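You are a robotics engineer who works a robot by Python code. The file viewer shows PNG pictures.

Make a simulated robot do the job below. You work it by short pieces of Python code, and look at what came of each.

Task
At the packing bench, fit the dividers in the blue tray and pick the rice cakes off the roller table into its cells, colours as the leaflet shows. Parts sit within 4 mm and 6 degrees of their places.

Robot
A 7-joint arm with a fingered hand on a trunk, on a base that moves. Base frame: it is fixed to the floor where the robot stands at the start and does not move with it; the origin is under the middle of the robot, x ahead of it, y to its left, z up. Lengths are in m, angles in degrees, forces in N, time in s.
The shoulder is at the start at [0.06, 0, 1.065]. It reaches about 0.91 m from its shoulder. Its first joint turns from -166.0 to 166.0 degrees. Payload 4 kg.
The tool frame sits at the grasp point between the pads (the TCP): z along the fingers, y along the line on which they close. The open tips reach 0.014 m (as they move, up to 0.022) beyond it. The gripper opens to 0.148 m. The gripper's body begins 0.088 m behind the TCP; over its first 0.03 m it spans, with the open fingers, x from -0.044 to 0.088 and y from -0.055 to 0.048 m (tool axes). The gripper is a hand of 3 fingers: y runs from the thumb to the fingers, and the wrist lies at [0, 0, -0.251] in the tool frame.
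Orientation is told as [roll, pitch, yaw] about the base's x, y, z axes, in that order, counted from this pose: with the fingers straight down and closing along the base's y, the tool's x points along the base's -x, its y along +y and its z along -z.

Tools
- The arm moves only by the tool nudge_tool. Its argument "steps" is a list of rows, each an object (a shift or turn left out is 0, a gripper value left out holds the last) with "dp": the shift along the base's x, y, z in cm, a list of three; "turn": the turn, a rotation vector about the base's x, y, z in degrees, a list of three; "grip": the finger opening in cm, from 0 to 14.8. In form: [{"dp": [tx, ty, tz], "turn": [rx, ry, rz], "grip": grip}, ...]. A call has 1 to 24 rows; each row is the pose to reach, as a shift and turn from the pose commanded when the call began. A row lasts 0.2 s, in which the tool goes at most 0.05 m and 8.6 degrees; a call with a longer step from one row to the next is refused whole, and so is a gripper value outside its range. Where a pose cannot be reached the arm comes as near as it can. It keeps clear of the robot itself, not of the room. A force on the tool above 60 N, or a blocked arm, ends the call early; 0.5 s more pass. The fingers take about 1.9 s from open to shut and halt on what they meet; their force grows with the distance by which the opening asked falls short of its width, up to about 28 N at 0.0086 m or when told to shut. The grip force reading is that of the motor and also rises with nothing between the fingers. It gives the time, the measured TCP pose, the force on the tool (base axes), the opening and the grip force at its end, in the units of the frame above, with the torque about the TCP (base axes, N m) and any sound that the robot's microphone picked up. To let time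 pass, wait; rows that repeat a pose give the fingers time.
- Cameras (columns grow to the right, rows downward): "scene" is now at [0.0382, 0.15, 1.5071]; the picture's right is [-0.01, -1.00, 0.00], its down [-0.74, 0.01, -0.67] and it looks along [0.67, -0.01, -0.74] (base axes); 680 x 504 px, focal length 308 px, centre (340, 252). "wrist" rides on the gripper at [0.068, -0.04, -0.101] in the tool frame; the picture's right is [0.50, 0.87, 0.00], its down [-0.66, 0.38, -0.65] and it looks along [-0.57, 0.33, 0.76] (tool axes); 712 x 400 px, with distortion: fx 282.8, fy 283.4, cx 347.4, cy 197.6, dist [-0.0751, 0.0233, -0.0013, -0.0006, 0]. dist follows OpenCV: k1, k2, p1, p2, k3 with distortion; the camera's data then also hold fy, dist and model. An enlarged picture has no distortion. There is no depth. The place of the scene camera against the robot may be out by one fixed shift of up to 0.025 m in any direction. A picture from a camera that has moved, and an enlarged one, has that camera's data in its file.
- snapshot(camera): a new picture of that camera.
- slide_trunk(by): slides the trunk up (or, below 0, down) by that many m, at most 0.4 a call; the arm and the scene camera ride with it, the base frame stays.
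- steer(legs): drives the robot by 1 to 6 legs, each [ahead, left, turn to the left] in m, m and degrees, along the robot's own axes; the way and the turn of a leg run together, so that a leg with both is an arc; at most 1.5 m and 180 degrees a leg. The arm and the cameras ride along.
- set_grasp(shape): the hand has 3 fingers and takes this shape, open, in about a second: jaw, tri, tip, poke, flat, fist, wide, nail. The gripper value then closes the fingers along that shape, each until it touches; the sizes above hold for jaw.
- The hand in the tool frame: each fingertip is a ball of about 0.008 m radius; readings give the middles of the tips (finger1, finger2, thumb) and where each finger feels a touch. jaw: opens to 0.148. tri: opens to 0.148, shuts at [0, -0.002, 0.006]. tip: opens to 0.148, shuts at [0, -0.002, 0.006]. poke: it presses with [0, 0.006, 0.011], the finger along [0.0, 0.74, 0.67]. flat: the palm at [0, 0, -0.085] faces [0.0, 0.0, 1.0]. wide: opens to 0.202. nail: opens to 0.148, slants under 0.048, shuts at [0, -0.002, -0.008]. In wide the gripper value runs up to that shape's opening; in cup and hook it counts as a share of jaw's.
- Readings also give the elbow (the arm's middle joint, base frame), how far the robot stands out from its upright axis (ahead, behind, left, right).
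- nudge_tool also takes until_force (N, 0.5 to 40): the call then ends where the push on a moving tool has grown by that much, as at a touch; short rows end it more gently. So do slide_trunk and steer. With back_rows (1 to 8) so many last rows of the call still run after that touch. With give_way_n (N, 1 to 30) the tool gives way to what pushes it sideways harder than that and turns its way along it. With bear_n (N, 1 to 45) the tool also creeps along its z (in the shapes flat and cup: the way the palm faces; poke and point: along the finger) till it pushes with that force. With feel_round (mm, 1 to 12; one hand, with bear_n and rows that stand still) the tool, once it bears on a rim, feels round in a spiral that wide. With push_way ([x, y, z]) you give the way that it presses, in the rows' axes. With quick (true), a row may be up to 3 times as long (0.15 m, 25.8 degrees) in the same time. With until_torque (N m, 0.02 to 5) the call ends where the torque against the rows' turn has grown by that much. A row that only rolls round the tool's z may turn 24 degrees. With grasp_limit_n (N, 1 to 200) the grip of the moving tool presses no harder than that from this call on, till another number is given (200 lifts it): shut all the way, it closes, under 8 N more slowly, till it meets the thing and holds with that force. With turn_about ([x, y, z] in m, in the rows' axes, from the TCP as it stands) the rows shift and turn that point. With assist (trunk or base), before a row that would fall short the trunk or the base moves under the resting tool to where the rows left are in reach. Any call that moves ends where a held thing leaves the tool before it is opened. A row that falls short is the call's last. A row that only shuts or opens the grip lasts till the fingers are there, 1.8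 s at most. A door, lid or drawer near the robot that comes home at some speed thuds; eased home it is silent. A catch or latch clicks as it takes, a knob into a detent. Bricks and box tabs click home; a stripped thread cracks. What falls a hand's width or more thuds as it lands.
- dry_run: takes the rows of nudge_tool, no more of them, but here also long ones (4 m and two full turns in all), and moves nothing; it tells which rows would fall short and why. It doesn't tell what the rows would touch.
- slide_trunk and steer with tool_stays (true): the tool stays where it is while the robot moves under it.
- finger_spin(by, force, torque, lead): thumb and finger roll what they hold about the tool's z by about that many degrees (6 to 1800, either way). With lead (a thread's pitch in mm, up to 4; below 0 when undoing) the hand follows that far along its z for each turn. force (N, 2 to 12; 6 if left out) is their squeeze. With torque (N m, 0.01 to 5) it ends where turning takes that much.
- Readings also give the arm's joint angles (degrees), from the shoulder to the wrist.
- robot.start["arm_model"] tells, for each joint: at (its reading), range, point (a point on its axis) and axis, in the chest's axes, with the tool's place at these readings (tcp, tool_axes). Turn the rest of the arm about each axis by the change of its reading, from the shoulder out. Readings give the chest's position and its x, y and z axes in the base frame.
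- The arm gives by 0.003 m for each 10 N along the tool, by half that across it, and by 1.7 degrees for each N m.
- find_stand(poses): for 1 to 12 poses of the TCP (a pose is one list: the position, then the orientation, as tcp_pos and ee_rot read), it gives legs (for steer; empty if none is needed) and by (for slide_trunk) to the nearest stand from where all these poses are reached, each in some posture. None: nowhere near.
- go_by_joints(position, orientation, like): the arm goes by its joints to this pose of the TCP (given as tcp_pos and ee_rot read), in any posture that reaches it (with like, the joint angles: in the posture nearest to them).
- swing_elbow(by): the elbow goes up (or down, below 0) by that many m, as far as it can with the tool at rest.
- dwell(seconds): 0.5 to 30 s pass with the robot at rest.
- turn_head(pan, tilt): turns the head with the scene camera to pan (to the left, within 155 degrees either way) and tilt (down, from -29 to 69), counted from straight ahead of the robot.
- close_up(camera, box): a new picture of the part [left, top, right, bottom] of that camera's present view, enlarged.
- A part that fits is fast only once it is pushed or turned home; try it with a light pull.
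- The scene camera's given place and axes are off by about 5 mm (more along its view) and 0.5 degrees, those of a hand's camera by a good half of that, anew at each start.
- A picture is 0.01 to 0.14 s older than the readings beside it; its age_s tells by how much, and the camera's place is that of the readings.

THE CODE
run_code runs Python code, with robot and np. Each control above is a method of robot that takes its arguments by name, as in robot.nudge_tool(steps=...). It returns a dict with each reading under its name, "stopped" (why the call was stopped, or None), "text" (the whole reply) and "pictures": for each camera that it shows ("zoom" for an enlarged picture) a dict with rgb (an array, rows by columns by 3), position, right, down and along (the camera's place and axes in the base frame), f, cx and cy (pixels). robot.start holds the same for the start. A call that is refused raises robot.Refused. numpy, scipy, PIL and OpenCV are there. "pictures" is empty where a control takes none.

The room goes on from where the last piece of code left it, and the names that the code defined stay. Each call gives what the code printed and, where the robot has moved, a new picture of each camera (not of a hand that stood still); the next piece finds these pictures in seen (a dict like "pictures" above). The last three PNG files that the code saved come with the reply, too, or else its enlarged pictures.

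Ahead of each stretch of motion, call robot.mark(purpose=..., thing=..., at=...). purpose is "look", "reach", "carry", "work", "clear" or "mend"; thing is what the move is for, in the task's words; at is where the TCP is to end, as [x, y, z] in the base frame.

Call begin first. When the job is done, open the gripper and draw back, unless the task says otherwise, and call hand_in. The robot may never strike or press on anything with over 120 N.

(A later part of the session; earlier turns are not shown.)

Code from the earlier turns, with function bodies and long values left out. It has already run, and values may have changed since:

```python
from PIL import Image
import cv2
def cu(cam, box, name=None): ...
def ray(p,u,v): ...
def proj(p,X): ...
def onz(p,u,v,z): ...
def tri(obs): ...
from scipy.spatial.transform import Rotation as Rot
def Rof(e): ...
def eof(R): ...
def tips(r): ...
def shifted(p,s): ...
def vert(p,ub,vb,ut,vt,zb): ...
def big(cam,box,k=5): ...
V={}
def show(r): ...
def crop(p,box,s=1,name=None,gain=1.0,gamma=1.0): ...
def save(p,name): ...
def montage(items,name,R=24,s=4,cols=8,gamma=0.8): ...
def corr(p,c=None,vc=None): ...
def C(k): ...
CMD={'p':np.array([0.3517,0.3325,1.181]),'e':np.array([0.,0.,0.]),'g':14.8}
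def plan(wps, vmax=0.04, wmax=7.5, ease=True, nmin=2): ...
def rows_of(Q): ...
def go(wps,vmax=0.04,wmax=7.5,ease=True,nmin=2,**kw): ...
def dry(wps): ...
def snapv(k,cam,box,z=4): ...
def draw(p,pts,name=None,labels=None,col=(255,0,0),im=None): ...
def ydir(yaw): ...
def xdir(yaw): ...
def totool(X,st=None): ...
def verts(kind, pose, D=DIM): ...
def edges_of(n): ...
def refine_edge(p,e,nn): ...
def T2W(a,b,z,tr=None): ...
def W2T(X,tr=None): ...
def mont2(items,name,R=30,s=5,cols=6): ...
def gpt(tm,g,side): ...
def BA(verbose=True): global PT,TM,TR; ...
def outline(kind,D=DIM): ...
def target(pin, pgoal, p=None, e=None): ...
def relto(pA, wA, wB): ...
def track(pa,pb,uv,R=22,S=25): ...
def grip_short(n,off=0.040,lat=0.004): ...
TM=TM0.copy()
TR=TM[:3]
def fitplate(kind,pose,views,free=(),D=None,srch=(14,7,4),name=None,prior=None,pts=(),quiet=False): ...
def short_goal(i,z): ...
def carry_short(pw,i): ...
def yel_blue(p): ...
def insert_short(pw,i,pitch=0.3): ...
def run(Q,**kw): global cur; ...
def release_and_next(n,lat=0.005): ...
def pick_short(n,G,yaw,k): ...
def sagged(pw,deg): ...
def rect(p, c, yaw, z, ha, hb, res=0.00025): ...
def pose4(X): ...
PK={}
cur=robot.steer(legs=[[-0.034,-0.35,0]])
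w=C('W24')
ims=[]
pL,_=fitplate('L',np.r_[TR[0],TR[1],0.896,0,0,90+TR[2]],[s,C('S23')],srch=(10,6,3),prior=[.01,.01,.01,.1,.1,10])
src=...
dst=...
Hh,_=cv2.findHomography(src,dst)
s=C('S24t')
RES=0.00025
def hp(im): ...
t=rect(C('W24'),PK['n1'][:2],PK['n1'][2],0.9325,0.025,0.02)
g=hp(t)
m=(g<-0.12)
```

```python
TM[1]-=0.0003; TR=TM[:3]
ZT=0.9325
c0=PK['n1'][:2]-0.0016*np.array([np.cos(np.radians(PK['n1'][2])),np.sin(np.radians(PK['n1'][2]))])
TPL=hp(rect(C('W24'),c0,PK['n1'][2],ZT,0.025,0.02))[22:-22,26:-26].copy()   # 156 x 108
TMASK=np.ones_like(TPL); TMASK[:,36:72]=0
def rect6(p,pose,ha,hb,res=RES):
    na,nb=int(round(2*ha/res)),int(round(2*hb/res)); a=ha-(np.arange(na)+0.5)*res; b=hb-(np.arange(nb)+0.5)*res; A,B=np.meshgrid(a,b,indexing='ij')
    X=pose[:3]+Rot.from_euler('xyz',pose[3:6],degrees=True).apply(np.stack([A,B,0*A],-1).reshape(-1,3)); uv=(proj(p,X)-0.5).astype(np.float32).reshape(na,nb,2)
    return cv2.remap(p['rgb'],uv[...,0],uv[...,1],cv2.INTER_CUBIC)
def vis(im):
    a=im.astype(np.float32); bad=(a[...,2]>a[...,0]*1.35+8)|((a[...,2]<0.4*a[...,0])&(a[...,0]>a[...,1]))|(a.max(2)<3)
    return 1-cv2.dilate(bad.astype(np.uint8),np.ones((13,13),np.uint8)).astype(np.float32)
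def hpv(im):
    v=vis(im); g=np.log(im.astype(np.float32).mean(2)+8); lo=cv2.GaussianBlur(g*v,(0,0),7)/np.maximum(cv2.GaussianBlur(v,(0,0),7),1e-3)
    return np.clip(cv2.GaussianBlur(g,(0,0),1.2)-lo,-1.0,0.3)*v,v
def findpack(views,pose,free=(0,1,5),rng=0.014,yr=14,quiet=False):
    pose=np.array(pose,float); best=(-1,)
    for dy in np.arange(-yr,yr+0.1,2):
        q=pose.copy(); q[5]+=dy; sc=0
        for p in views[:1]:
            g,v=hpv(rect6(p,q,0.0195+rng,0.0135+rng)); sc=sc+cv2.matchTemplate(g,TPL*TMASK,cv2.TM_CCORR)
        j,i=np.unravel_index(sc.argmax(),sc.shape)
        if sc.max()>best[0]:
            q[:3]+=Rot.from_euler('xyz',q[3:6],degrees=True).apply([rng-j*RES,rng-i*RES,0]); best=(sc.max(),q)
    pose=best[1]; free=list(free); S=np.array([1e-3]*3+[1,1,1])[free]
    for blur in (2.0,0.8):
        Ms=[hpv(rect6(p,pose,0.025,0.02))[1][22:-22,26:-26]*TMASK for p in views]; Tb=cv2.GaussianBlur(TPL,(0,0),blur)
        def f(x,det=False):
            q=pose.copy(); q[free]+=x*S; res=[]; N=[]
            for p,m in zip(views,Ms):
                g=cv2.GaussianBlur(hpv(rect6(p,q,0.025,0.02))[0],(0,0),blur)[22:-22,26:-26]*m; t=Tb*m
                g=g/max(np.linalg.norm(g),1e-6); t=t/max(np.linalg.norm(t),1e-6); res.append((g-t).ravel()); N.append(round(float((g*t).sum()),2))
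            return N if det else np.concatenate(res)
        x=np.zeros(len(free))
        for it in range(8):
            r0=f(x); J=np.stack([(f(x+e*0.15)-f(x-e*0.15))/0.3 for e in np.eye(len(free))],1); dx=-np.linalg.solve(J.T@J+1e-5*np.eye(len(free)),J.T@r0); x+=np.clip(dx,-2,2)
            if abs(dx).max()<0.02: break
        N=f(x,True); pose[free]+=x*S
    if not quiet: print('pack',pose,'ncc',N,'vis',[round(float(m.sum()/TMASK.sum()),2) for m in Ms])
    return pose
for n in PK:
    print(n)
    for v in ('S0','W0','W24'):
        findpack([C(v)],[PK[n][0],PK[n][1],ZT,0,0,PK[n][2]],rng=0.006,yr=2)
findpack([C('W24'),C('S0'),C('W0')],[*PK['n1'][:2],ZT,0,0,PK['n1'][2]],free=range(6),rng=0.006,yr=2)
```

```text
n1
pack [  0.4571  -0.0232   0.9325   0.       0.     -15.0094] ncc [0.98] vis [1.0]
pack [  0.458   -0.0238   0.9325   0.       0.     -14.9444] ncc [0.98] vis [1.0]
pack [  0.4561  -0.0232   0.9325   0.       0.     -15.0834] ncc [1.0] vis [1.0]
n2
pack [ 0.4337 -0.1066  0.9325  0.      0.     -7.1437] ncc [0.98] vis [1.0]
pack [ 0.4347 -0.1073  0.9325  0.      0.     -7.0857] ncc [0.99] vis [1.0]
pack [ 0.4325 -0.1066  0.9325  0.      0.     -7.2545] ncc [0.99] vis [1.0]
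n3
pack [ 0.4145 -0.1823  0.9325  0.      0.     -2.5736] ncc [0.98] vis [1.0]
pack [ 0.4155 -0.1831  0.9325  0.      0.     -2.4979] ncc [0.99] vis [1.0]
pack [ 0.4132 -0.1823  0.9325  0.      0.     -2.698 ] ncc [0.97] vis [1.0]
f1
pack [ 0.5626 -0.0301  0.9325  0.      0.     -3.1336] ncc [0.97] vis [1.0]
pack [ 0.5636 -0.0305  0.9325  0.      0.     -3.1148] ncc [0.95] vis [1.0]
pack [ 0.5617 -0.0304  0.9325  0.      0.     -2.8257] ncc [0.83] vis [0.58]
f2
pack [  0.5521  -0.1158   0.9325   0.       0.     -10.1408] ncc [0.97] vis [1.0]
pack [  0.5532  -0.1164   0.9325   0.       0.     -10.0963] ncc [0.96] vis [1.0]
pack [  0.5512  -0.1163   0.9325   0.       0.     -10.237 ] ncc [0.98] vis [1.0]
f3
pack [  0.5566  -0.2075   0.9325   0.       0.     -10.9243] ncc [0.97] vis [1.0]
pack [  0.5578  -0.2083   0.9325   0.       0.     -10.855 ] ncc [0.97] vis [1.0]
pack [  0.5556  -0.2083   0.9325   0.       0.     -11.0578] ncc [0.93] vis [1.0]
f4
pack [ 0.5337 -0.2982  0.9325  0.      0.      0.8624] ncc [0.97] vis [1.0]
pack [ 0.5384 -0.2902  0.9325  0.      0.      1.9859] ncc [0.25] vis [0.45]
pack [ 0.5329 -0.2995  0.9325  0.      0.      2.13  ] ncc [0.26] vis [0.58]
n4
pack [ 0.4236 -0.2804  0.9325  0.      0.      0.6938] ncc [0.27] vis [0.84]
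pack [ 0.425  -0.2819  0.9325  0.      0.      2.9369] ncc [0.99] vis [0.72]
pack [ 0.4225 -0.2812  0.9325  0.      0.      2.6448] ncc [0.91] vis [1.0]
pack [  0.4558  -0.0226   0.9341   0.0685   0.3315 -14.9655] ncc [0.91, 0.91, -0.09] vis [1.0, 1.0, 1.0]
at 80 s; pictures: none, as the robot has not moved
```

```python
PK['n1']=np.array([0.4568,-0.0232,-15.0]);PK['n2']=np.array([0.4334,-0.1068,-7.15]);PK['n3']=np.array([0.4142,-0.1825,-2.6]);PK['n4']=np.array([0.4240,-0.2814,2.85])
PK['f1']=np.array([0.5625,-0.0303,-3.1]);PK['f2']=np.array([0.5520,-0.1161,-10.15]);PK['f3']=np.array([0.5565,-0.2079,-10.9]);PK['f4']=np.array([0.5336,-0.2985,0.85])
PIN=np.array([0,0.018,0.006])
def pinchpose(xy,z,h,al):
    e=np.array([-al,0,h-90.]); return np.r_[xy[0],xy[1],z]-Rof(e)@PIN,e
G,E=pinchpose(PK['n1'],0.9245,PK['n1'][2],10); print(G,E)
robot.mark(purpose='reach',thing='white rice cake',at=G.tolist())
go([(G+[0,0,0.035],E,7.0),(G,E,7.0)],vmax=0.018,wmax=4); print(tips(cur))
snapv('W25','wrist',[130,30,600,330],3)
run([np.r_[G,E,5.2]],grasp_limit_n=10); print(cur['fingertips'],cur.get('touch'))
snapv('W26','wrist',[130,30,600,330],3)
Image.fromarray(np.vstack([V['W25']['rgb'],V['W26']['rgb']])).save('a.png')
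p25=findpack([C('W25')],[*PK['n1'][:2],ZT,0,0,PK['n1'][2]],rng=0.006,yr=2); p26=findpack([C('W26')],p25,rng=0.006,yr=4); print(totool(p26[:3]))
```

```text
[ 0.4407 -0.0189  0.9335] [ -10.    0. -105.]
t 81.5 tcp [0.441, -0.0193, 0.935] [-10.3, -0.1, -105.0] err mm [ 0.3 -0.4  1.5] F [-0.2, 0.6, -0.4] T [0.0, 0.01, -0.06] w 0.0681 gf 0.1
[[ 0.47    0.0112  0.9248]
 [ 0.4501 -0.06    0.9246]
 [ 0.4003 -0.0084  0.9366]]
t 82.8 tcp [0.4411, -0.0192, 0.9349] [-10.3, -0.1, -105.0] err mm [ 0.4 -0.3  1.4] F [-0.2, 0.5, -0.3] T [-0.01, -0.03, 0.0] w 0.0523 gf 0.0
[[0.0329, 0.0156, 0.006], [-0.0318, 0.0154, 0.0054], [0.0001, -0.0296, 0.0036]] [[0.0265, 0.0156, 0.0084], [-0.0249, 0.0149, 0.0077], None]
pack [  0.4574  -0.0236   0.9325   0.       0.     -15.0077] ncc [1.0] vis [1.0]
pack [  0.456   -0.0223   0.9325   0.       0.     -14.0604] ncc [0.99] vis [1.0]
[[ 0.0008  0.0154 -0.0004]]
at 83 s; pictures: scene, wrist, a.png
```

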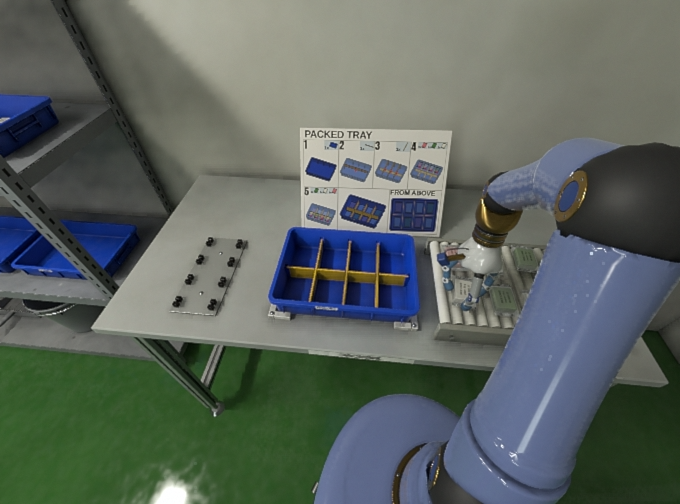

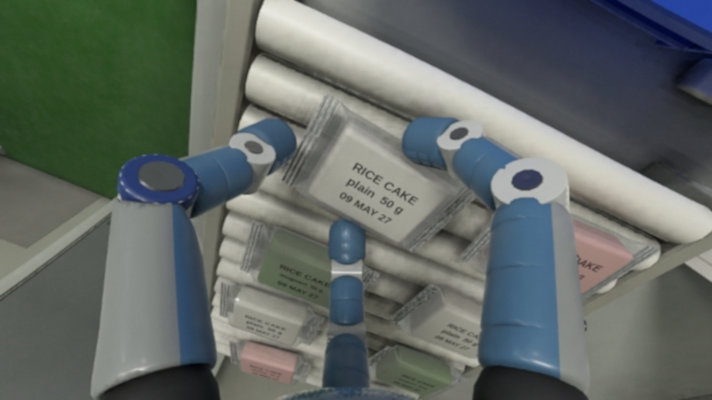

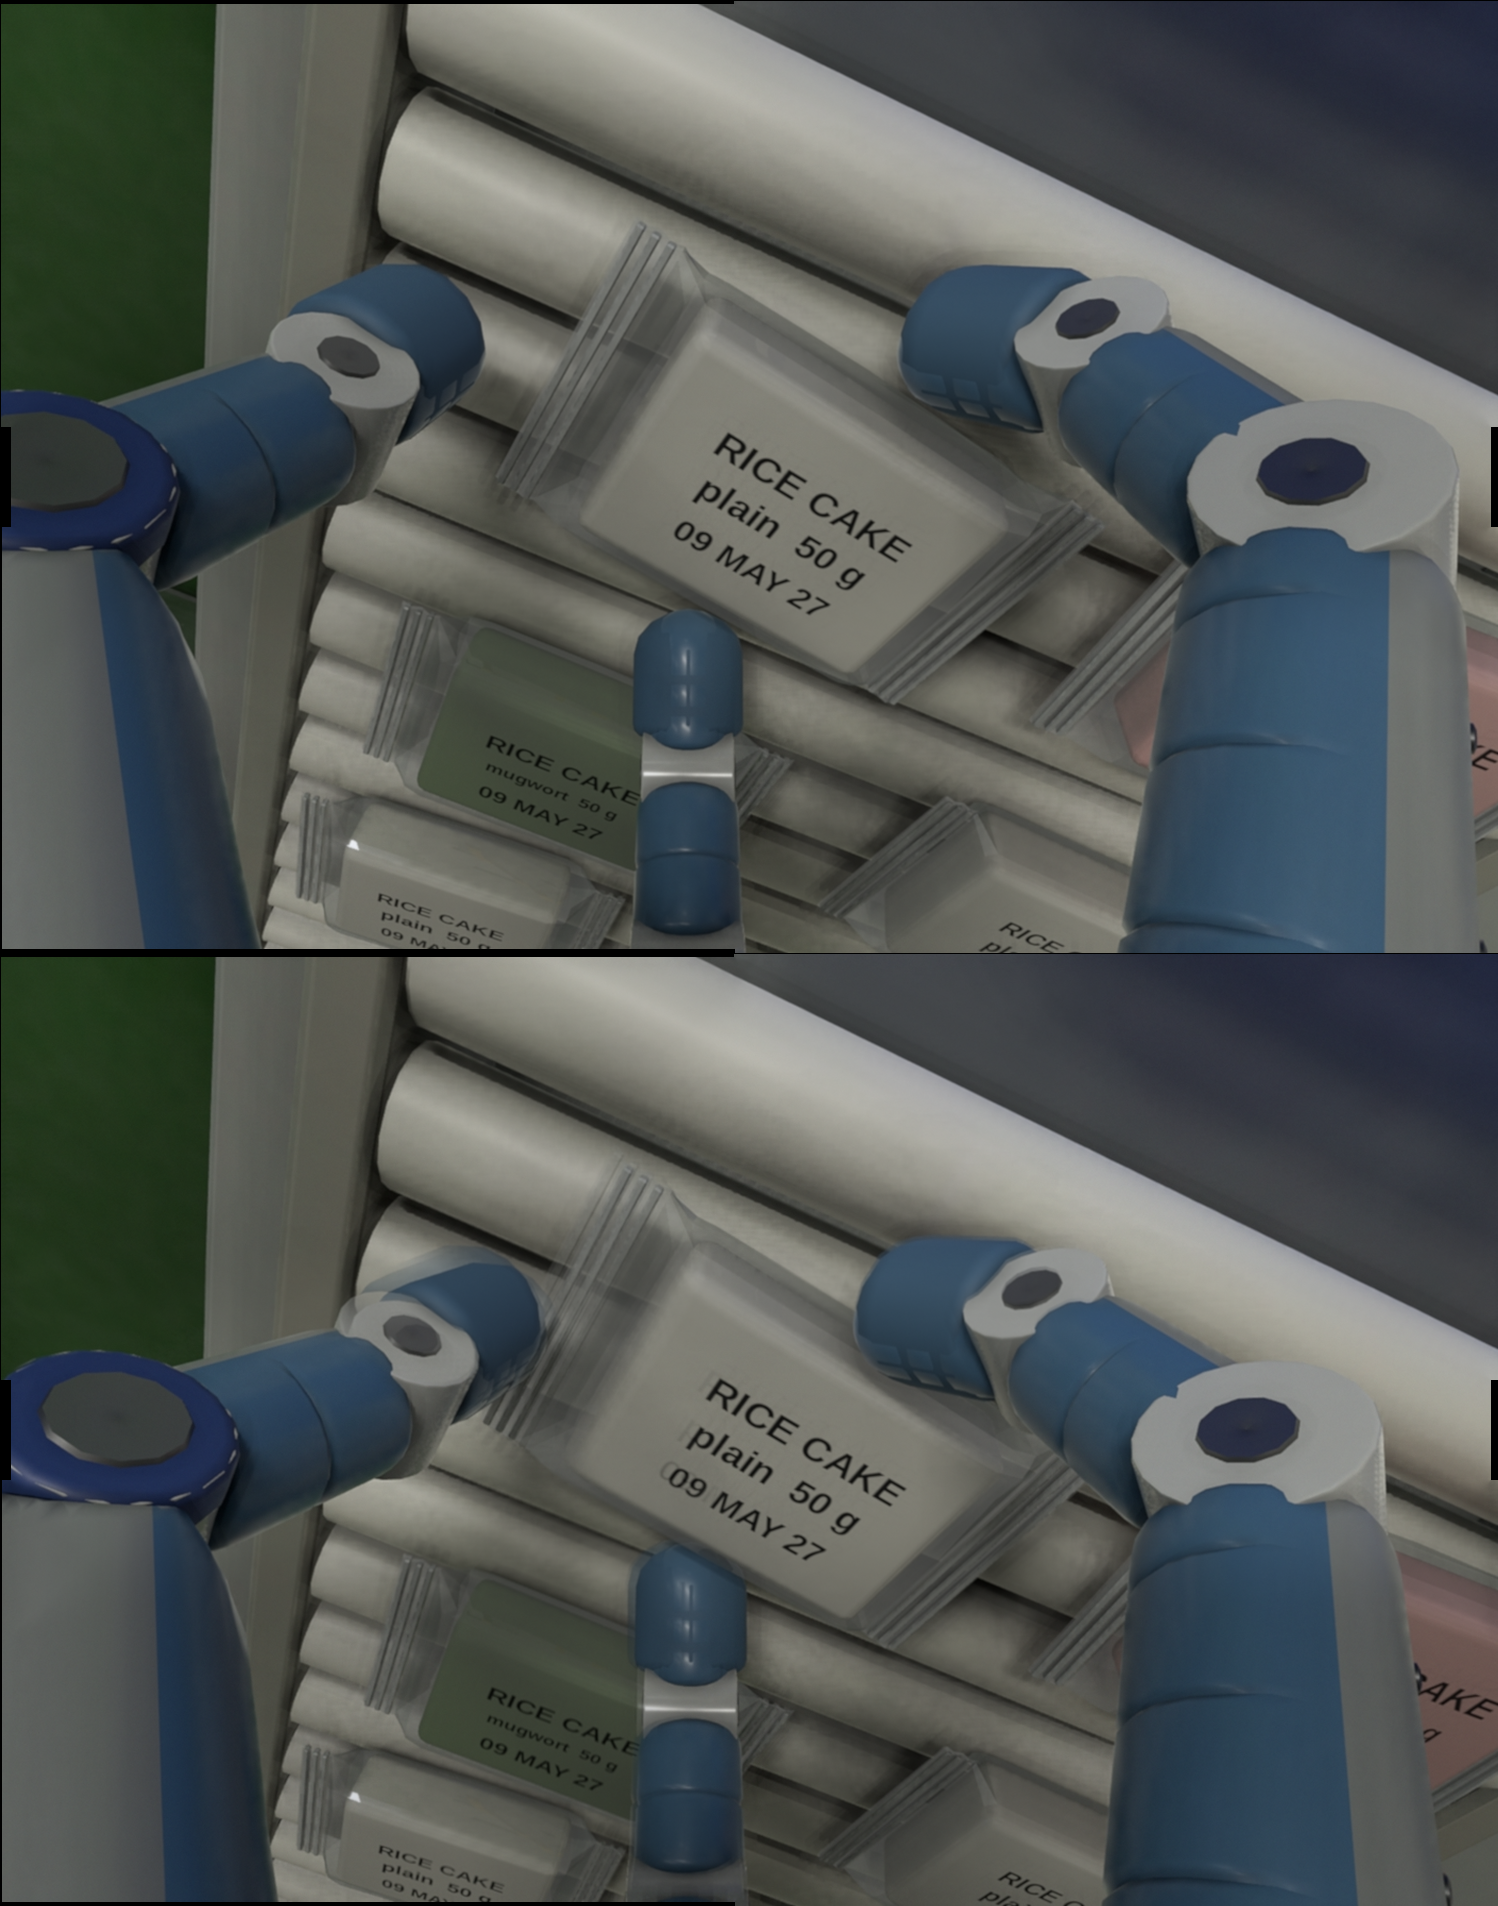

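```python
run([np.r_[G,E,4.5]],grasp_limit_n=10); print(cur['fingertips'],cur.get('touch'))
snapv('W27','wrist',[130,30,600,330],3); p27=findpack([C('W27')],p26,free=range(6),rng=0.006,yr=4); print(totool(p27[:3]))
robot.mark(purpose='carry',thing='white rice cake',at=[0.585,0.285,0.915])
go([(G+[0,0,0.012],E,4.5)],vmax=0.006,ease=False); print(cur['fingertips'],cur.get('touch'))
snapv('W28','wrist',[130,30,600,330],3); p28=findpack([C('W28')],p27+[0,0,0.011,0,0,0],free=range(6),rng=0.008,yr=4); print(totool(p28[:3]))
Image.fromarray(np.vstack([V['W27']['rgb'],V['W28']['rgb']])).save('a.png')
```

```text
t 84.3 tcp [0.4411, -0.0192, 0.9349] [-10.3, -0.1, -105.0] err mm [ 0.4 -0.3  1.4] F [-0.9, 0.3, -0.9] T [-0.01, -0.01, 0.05] w 0.0489 gf 4.8
[[0.0299, 0.0124, 0.0054], [-0.0312, 0.0136, 0.0056], [-0.0005, -0.0266, 0.0039]] [[0.0246, 0.0139, 0.0074], [-0.0257, 0.0149, 0.0082], None]
pack [  0.4536  -0.0216   0.9316  -0.0218   0.4222 -13.4538] ncc [1.0] vis [1.0]
[[0.0009 0.0131 0.0009]]
STOPPED stopped in row 1: the held thing left the tool; the commanded pose is now the measured one
t 85.0 tcp [0.4411, -0.0191, 0.9348] [-10.3, -0.1, -105.0] err mm [ 0.4 -0.2  0. ] F [0.0, 0.1, -0.5] T [0.0, 0.0, -0.01] w 0.0494 gf 5.5
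[[0.0299, 0.0124, 0.0054], [-0.0307, 0.015, 0.0054], [0.0006, -0.0268, 0.0036]] [[0.0251, 0.0147, 0.0083], [-0.0259, 0.0155, 0.0077], None]
pack [  0.454   -0.0216   0.9315  -0.0269   0.1488 -13.2404] ncc [1.0] vis [1.0]
[[0.001  0.0134 0.0009]]
at 85 s; pictures: scene, wrist, a.png
```

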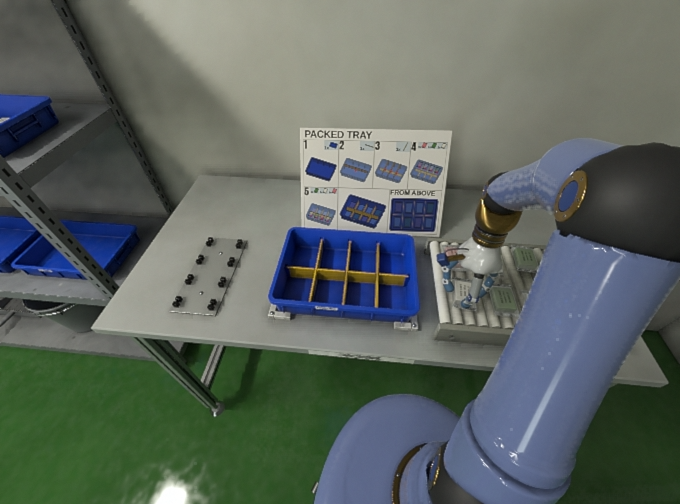

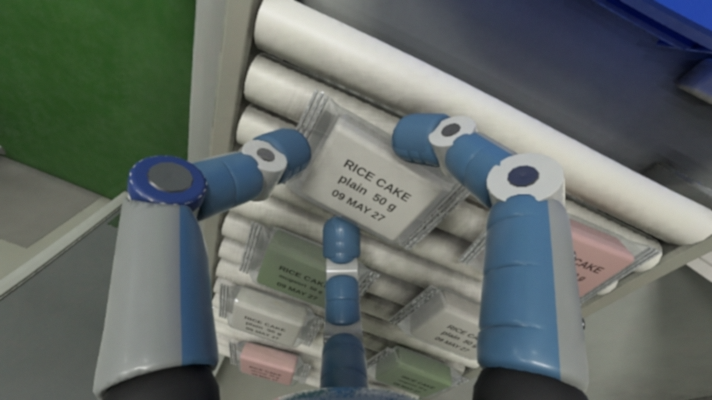

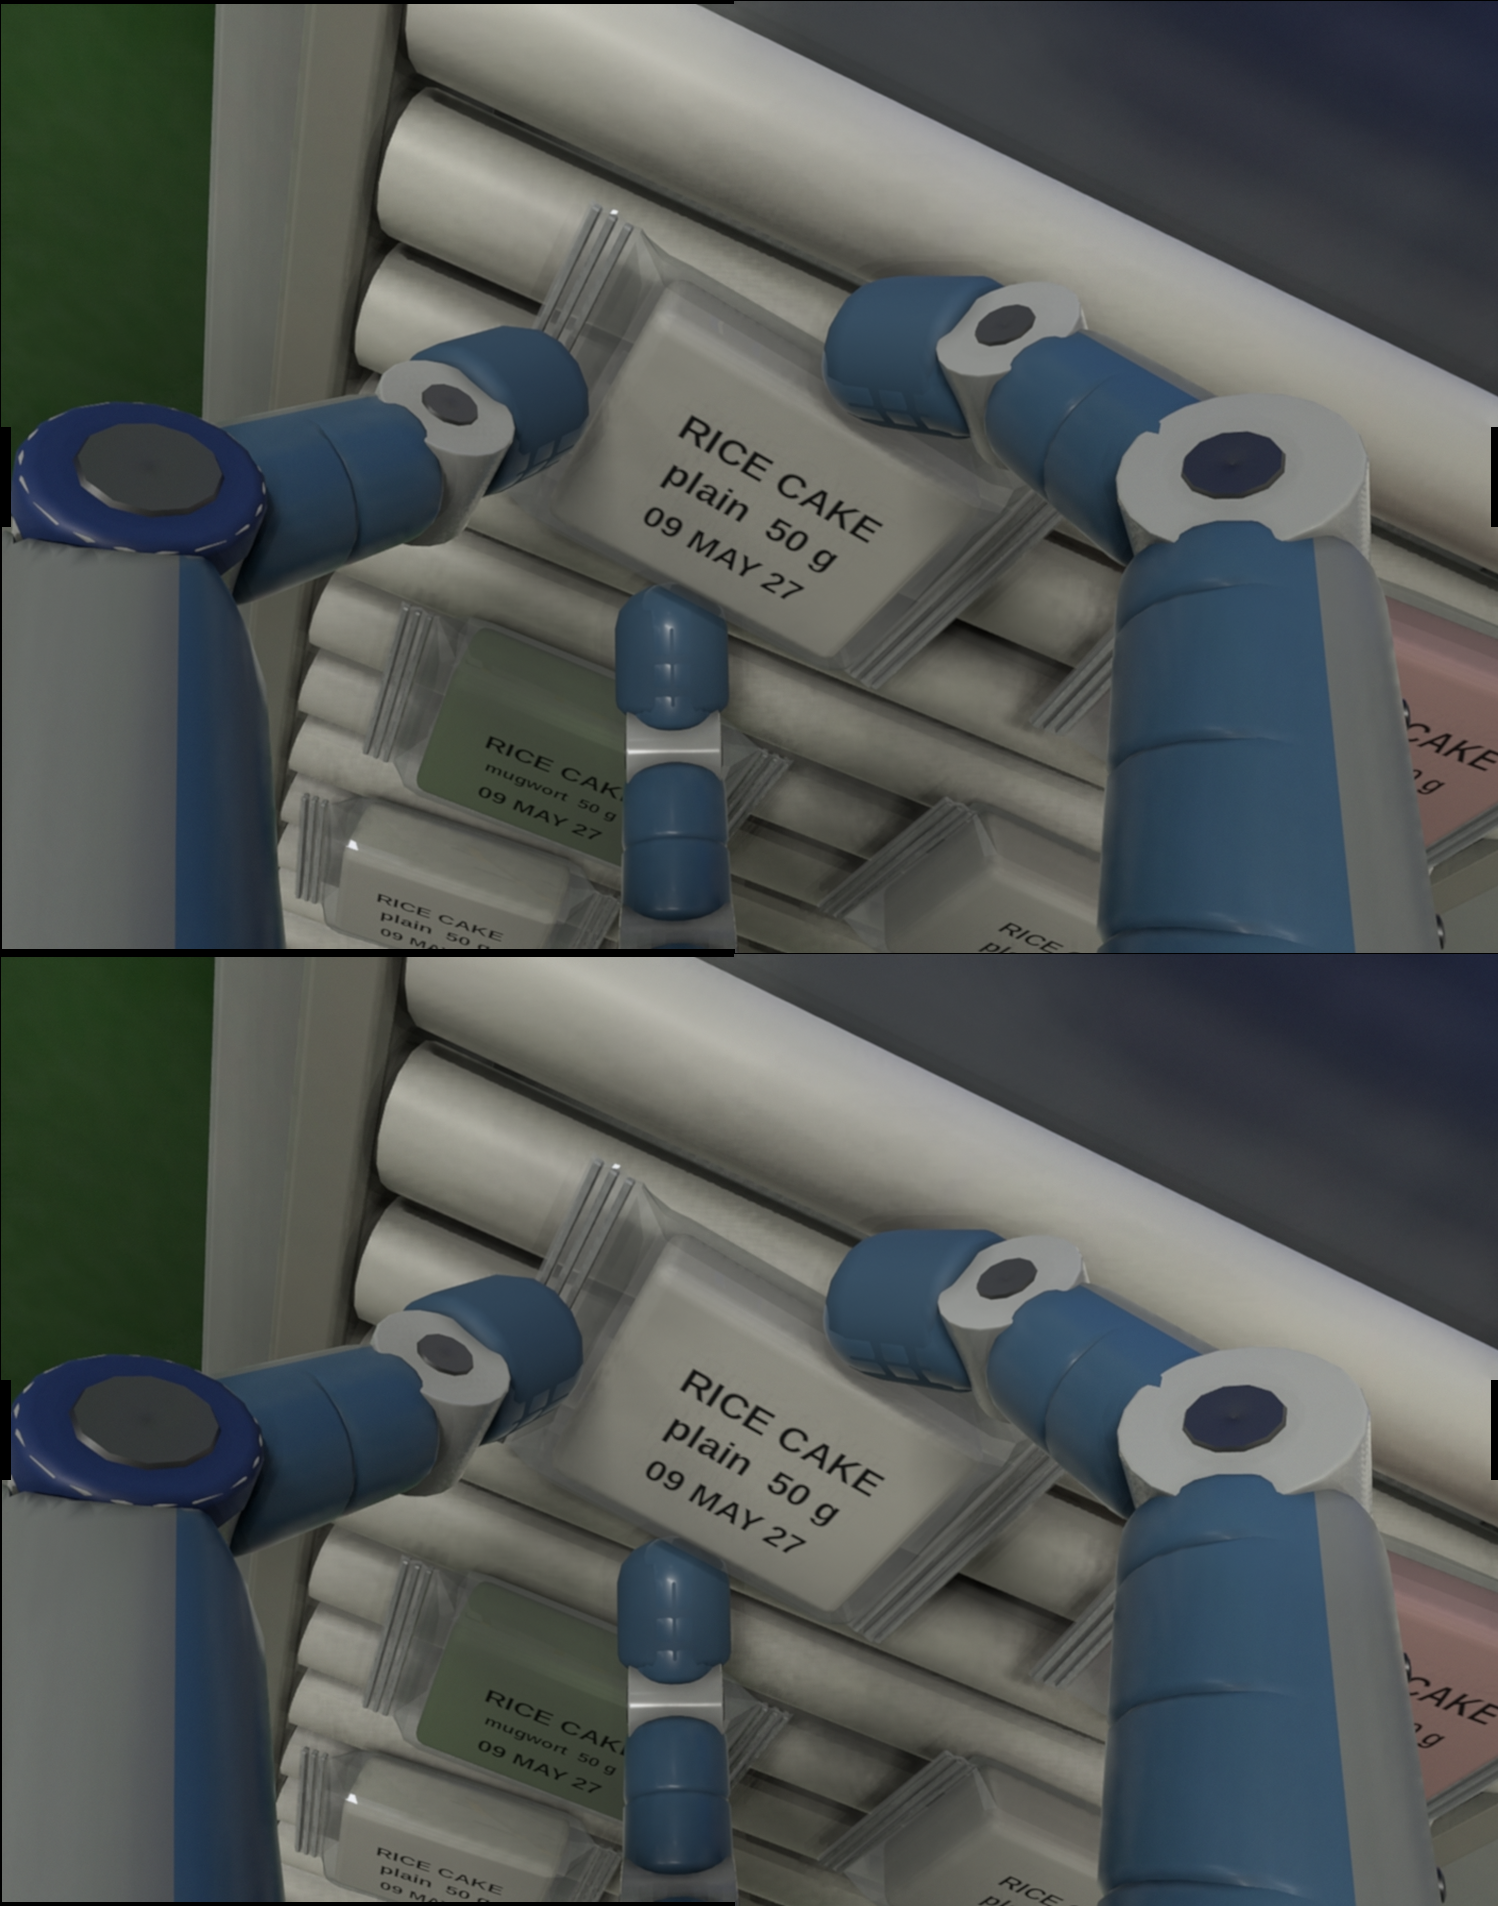

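```python
CMD['p']=np.array([0.4410,-0.0191,0.9348]); CMD['e']=np.array([-10.25,-0.05,-105.0])
go([(CMD['p']+[0,0,0.012],CMD['e'],4.5)],vmax=0.006,ease=False); print(cur['fingertips'],cur.get('touch'))
snapv('W29','wrist',[130,30,600,330],3); p29=findpack([C('W29')],p28+[0,0,0.011,0,0,0],free=range(6),rng=0.008,yr=4); print(totool(p29[:3]))
save(V['W29'],'a.png')
```

```text
t 86.0 tcp [0.4424, -0.0185, 0.9467] [-10.2, -0.2, -105.0] err mm [ 1.4  0.6 -0.1] F [-0.4, -0.1, -0.9] T [-0.02, -0.03, 0.02] w 0.0494 gf 5.1
[[0.0299, 0.0124, 0.0054], [-0.0307, 0.015, 0.0054], [0.0006, -0.0268, 0.0036]] [[0.0239, 0.0141, 0.0073], [-0.0263, 0.0145, 0.0073], None]
pack [  0.4532  -0.0227   0.9441  -0.1115   0.8367 -13.2518] ncc [1.0] vis [1.0]
[[-0.0013  0.0118  0.0005]]
at 86 s; pictures: scene, wrist, a.png
```

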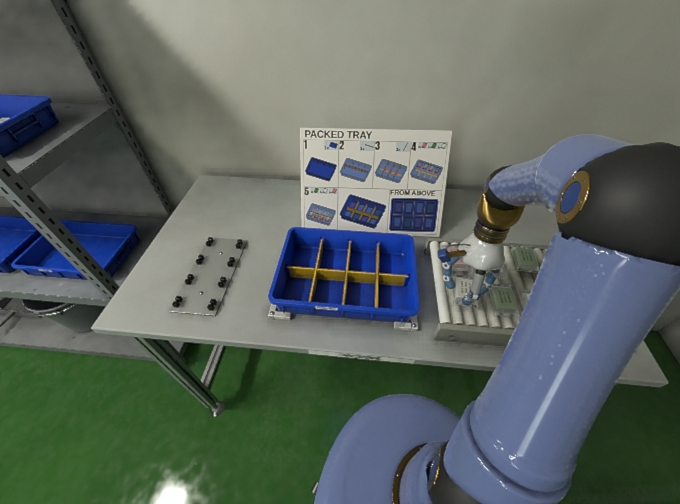

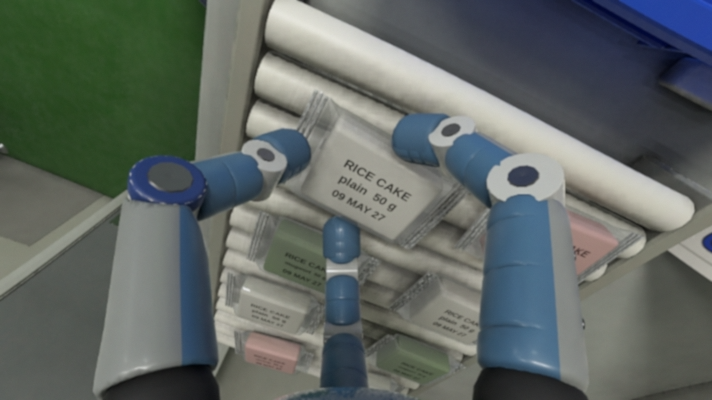

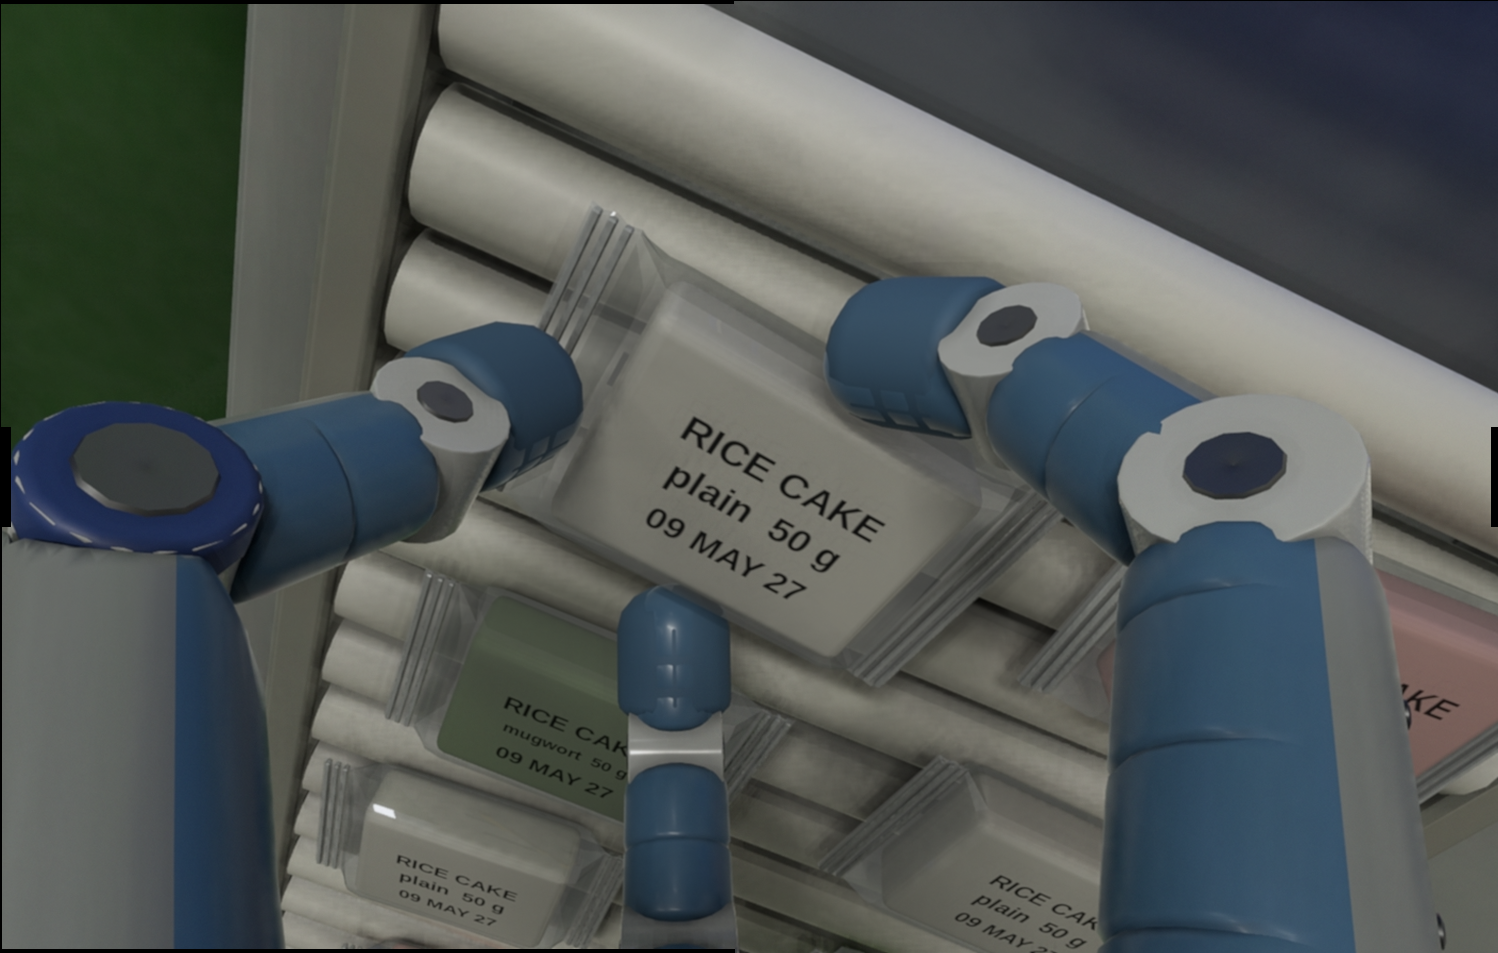

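```python
CELL={('F',i):(0.0565,b) for i,b in zip((1,2,3,4),(0.119,0.0396,-0.0396,-0.119))}; CELL.update({('N',i):(-0.0565,b) for i,b in zip((1,2,3,4),(0.119,0.0396,-0.0396,-0.119))})
def pack_goal(cell,ztop,da=0,db=0,dh=0): a,b=CELL[cell]; return np.r_[T2W(a+da,b+db,ztop),0,0,TR[2]+dh]
goal=pack_goal(('F',2),0.9125,da=-0.003)
pin=p29.copy(); pin[3:5]*=0.5
P,E=target(pin,goal); print(P,E)
robot.mark(purpose='carry',thing='white rice cake',at=P.tolist())
p0=CMD['p'].copy(); e0=CMD['e'].copy()
go([(p0+[0.003,0.005,0.02],e0,None),(p0+[0.025,0.055,0.035],e0*0.8+E*0.2,None),([P[0]-0.008,P[1]-0.025,0.972],E,None),([P[0],P[1],0.945],E,None),(P,E,None)],vmax=0.033)
print(cur['fingertips'],cur.get('touch'),[W2T(t) for t in tips(cur)])
snapv('W30','wrist',[130,30,600,330],3); p30=findpack([C('W30')],goal,free=range(6),rng=0.008,yr=4); print(totool(p30[:3]),W2T(p30[:3]),p30[5]-TR[2])
save(V['W30'],'a.png'); snapv('S30','scene',[260,190,450,335],6); save(V['S30'],'b.png')
pL,_=fitplate('L',np.r_[TR[0],TR[1],0.8957,0,0,90+TR[2]],[C('W30')],srch=(12,8,4),prior=[.01,.01,.00005,.05,.02,.3]); print(W2T(pL[:3]))
pS,_=fitplate('S',short_goal(2,0.8957),[C('W30')],srch=(12,8,4),prior=[.01,.01,.00005,.05,.02,.3]); print(W2T(pS[:3]))
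```

```text
[0.5856 0.2841 0.9151] [ -9.8336   0.0185 -97.8918]
t 89.2 tcp [0.5844, 0.2838, 0.9164] [-9.8, -0.1, -98.1] err mm [-1.2 -0.3  1.3] F [-0.2, 0.1, 0.1] T [-0.02, 0.01, -0.02] w 0.0494 gf 4.8
[[0.0299, 0.0124, 0.0054], [-0.0307, 0.015, 0.0054], [0.0006, -0.0268, 0.0036]] [[0.0238, 0.0142, 0.0073], [-0.0263, 0.0153, 0.0078], None] [array([0.0519, 0.0694, 0.9089]), array([0.0524, 0.0088, 0.9086]), array([0.0126, 0.0415, 0.9174])]
pack [ 0.597   0.2827  0.9127  0.0861 -0.1132 -6.0567] ncc [1.0] vis [1.0]
[[0.0007 0.0131 0.0015]] [0.0522 0.0402 0.9127] 0.08661874341924314
fit [ 0.5405  0.2525  0.8957  0.0031 -0.0018 83.694 ] n [70] med 0.51 p90 2.68
[-0.0007  0.0041  0.8957]
fit [  0.5407   0.2479   0.8957  -0.6563  -0.0006 173.5287] n [83] med 0.24 p90 1.01
[ 0.     -0.0004  0.8957]
at 89 s; pictures: scene, wrist, a.png, b.png
```

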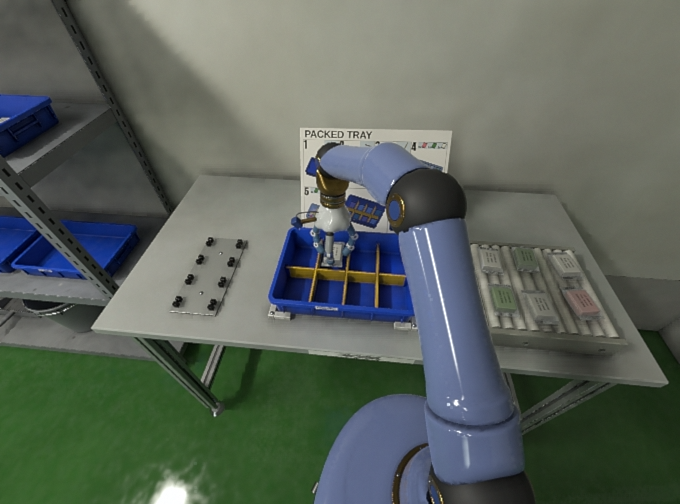

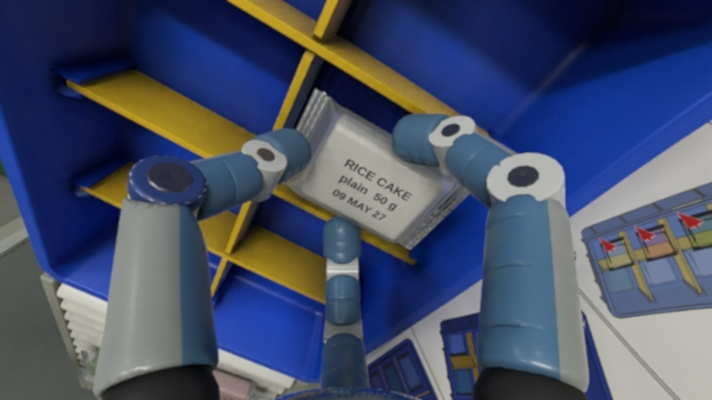

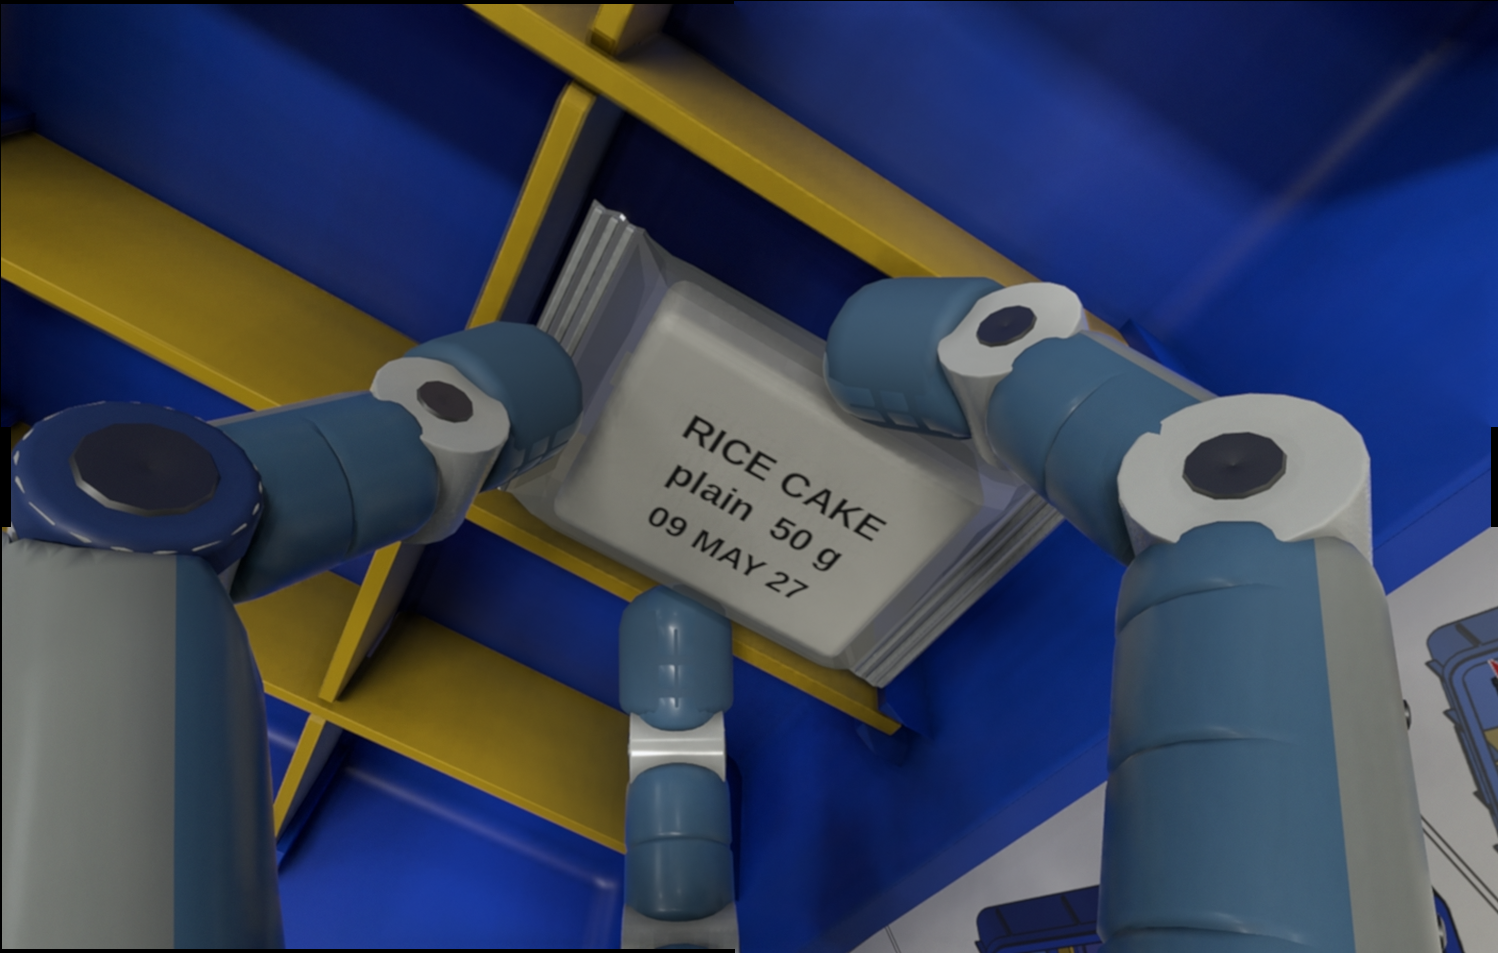

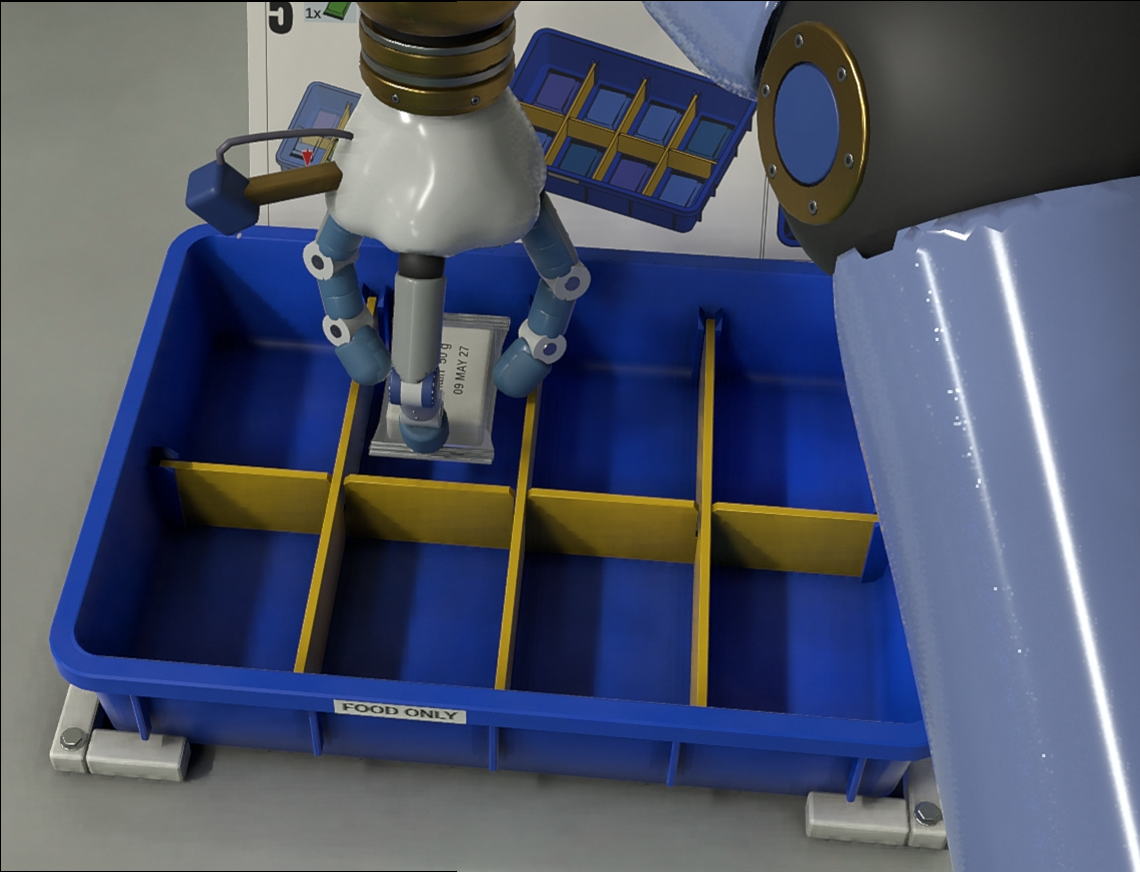

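```python
P=CMD['p']+[0.001,-0.0003,-0.0035]
run([np.r_[P,CMD['e'],4.5]]); print([W2T(t) for t in tips(cur)])
snapv('W31','wrist',[130,30,600,330],3); p31=findpack([C('W31')],p30-[0,0,0.003,0,0,0],free=range(6),rng=0.008,yr=4); print(W2T(p31[:3]),p31[5]-TR[2])
robot.mark(purpose='clear',thing='white rice cake',at=(P+[0,0,0.05]).tolist())
run([np.r_[P,CMD['e'],6.3]]); print(cur['text'])
snapv('W32','wrist',[130,30,600,330],3); p32=findpack([C('W32')],pack_goal(('F',2),0.879),free=range(6),rng=0.016,yr=14); print(W2T(p32[:3]),p32[5]-TR[2])
save(V['W32'],'a.png'); snapv('S32','scene',[260,190,450,335],6); save(V['S32'],'b.png')
```

```text
t 89.8 tcp [0.5865, 0.2847, 0.9123] [-9.8, -0.1, -98.1] err mm [-0.1  0.9  0.7] F [-0.2, 0.5, -0.9] T [-0.01, 0.01, -0.02] w 0.0494 gf 5.2
[array([0.0539, 0.0706, 0.9048]), array([0.0544, 0.0099, 0.9045]), array([0.0146, 0.0426, 0.9133])]
pack [ 0.5986  0.2842  0.9093  0.0942 -0.0472 -6.0124] ncc [1.0] vis [1.0]
[0.0537 0.0418 0.9093] 0.13095021368426618
t 90.8 tcp [0.5865, 0.2847, 0.9126] [-9.8, -0.1, -98.1] err mm [-0.1  0.9  1. ] F [0.3, 0.2, 0.5] T [0.01, 0.0, 0.01] w 0.0637 gf 0.1
time_s: 90.8
tcp_pos: [0.5865, 0.2847, 0.9126]
ee_rot: [-9.8, -0.1, -98.1]
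force: [0.3, 0.2, 0.5]
mean force: [-0.09, -0.13, -0.19]
torque: [0.01, 0.0, 0.01]
width: 0.0637
grip_force: 0.1
shape: jaw
fingertips: [[0.0345, 0.0198, 0.0061], [-0.035, 0.0203, 0.0062], [-0.0003, -0.0386, 0.0048]]
joint angles: [-8.6, 47.8, 15.1, 68.7, -6.8, 73.3, 30.6]
elbow: [0.3456, 0.157, 1.2642]
joints allow a turn about the tool's z of: [160.0, -230.0]
trunk travel left (down, up): [-0.499, 0.091]
robot x, y, heading: [0.0142, 0.1073, 0.5]
stands out: [0.667, 0.3, 0.329, 0.294]
chest position: [0.0166, 0.1061, 1.0641]
chest axes: [[1.0, 0.0064, -0.0001], [-0.0064, 1.0, -0.0001], [0.0001, 0.0001, 1.0]]
head pan, tilt: [-0.6, 47.7]
pack [ 0.603   0.2836  0.8769  0.0427  0.1362 -6.9596] ncc [1.0] vis [1.0]
[0.0581 0.0418 0.8769] -0.8162582130928708
at 91 s; pictures: scene, wrist, a.png, b.png
```

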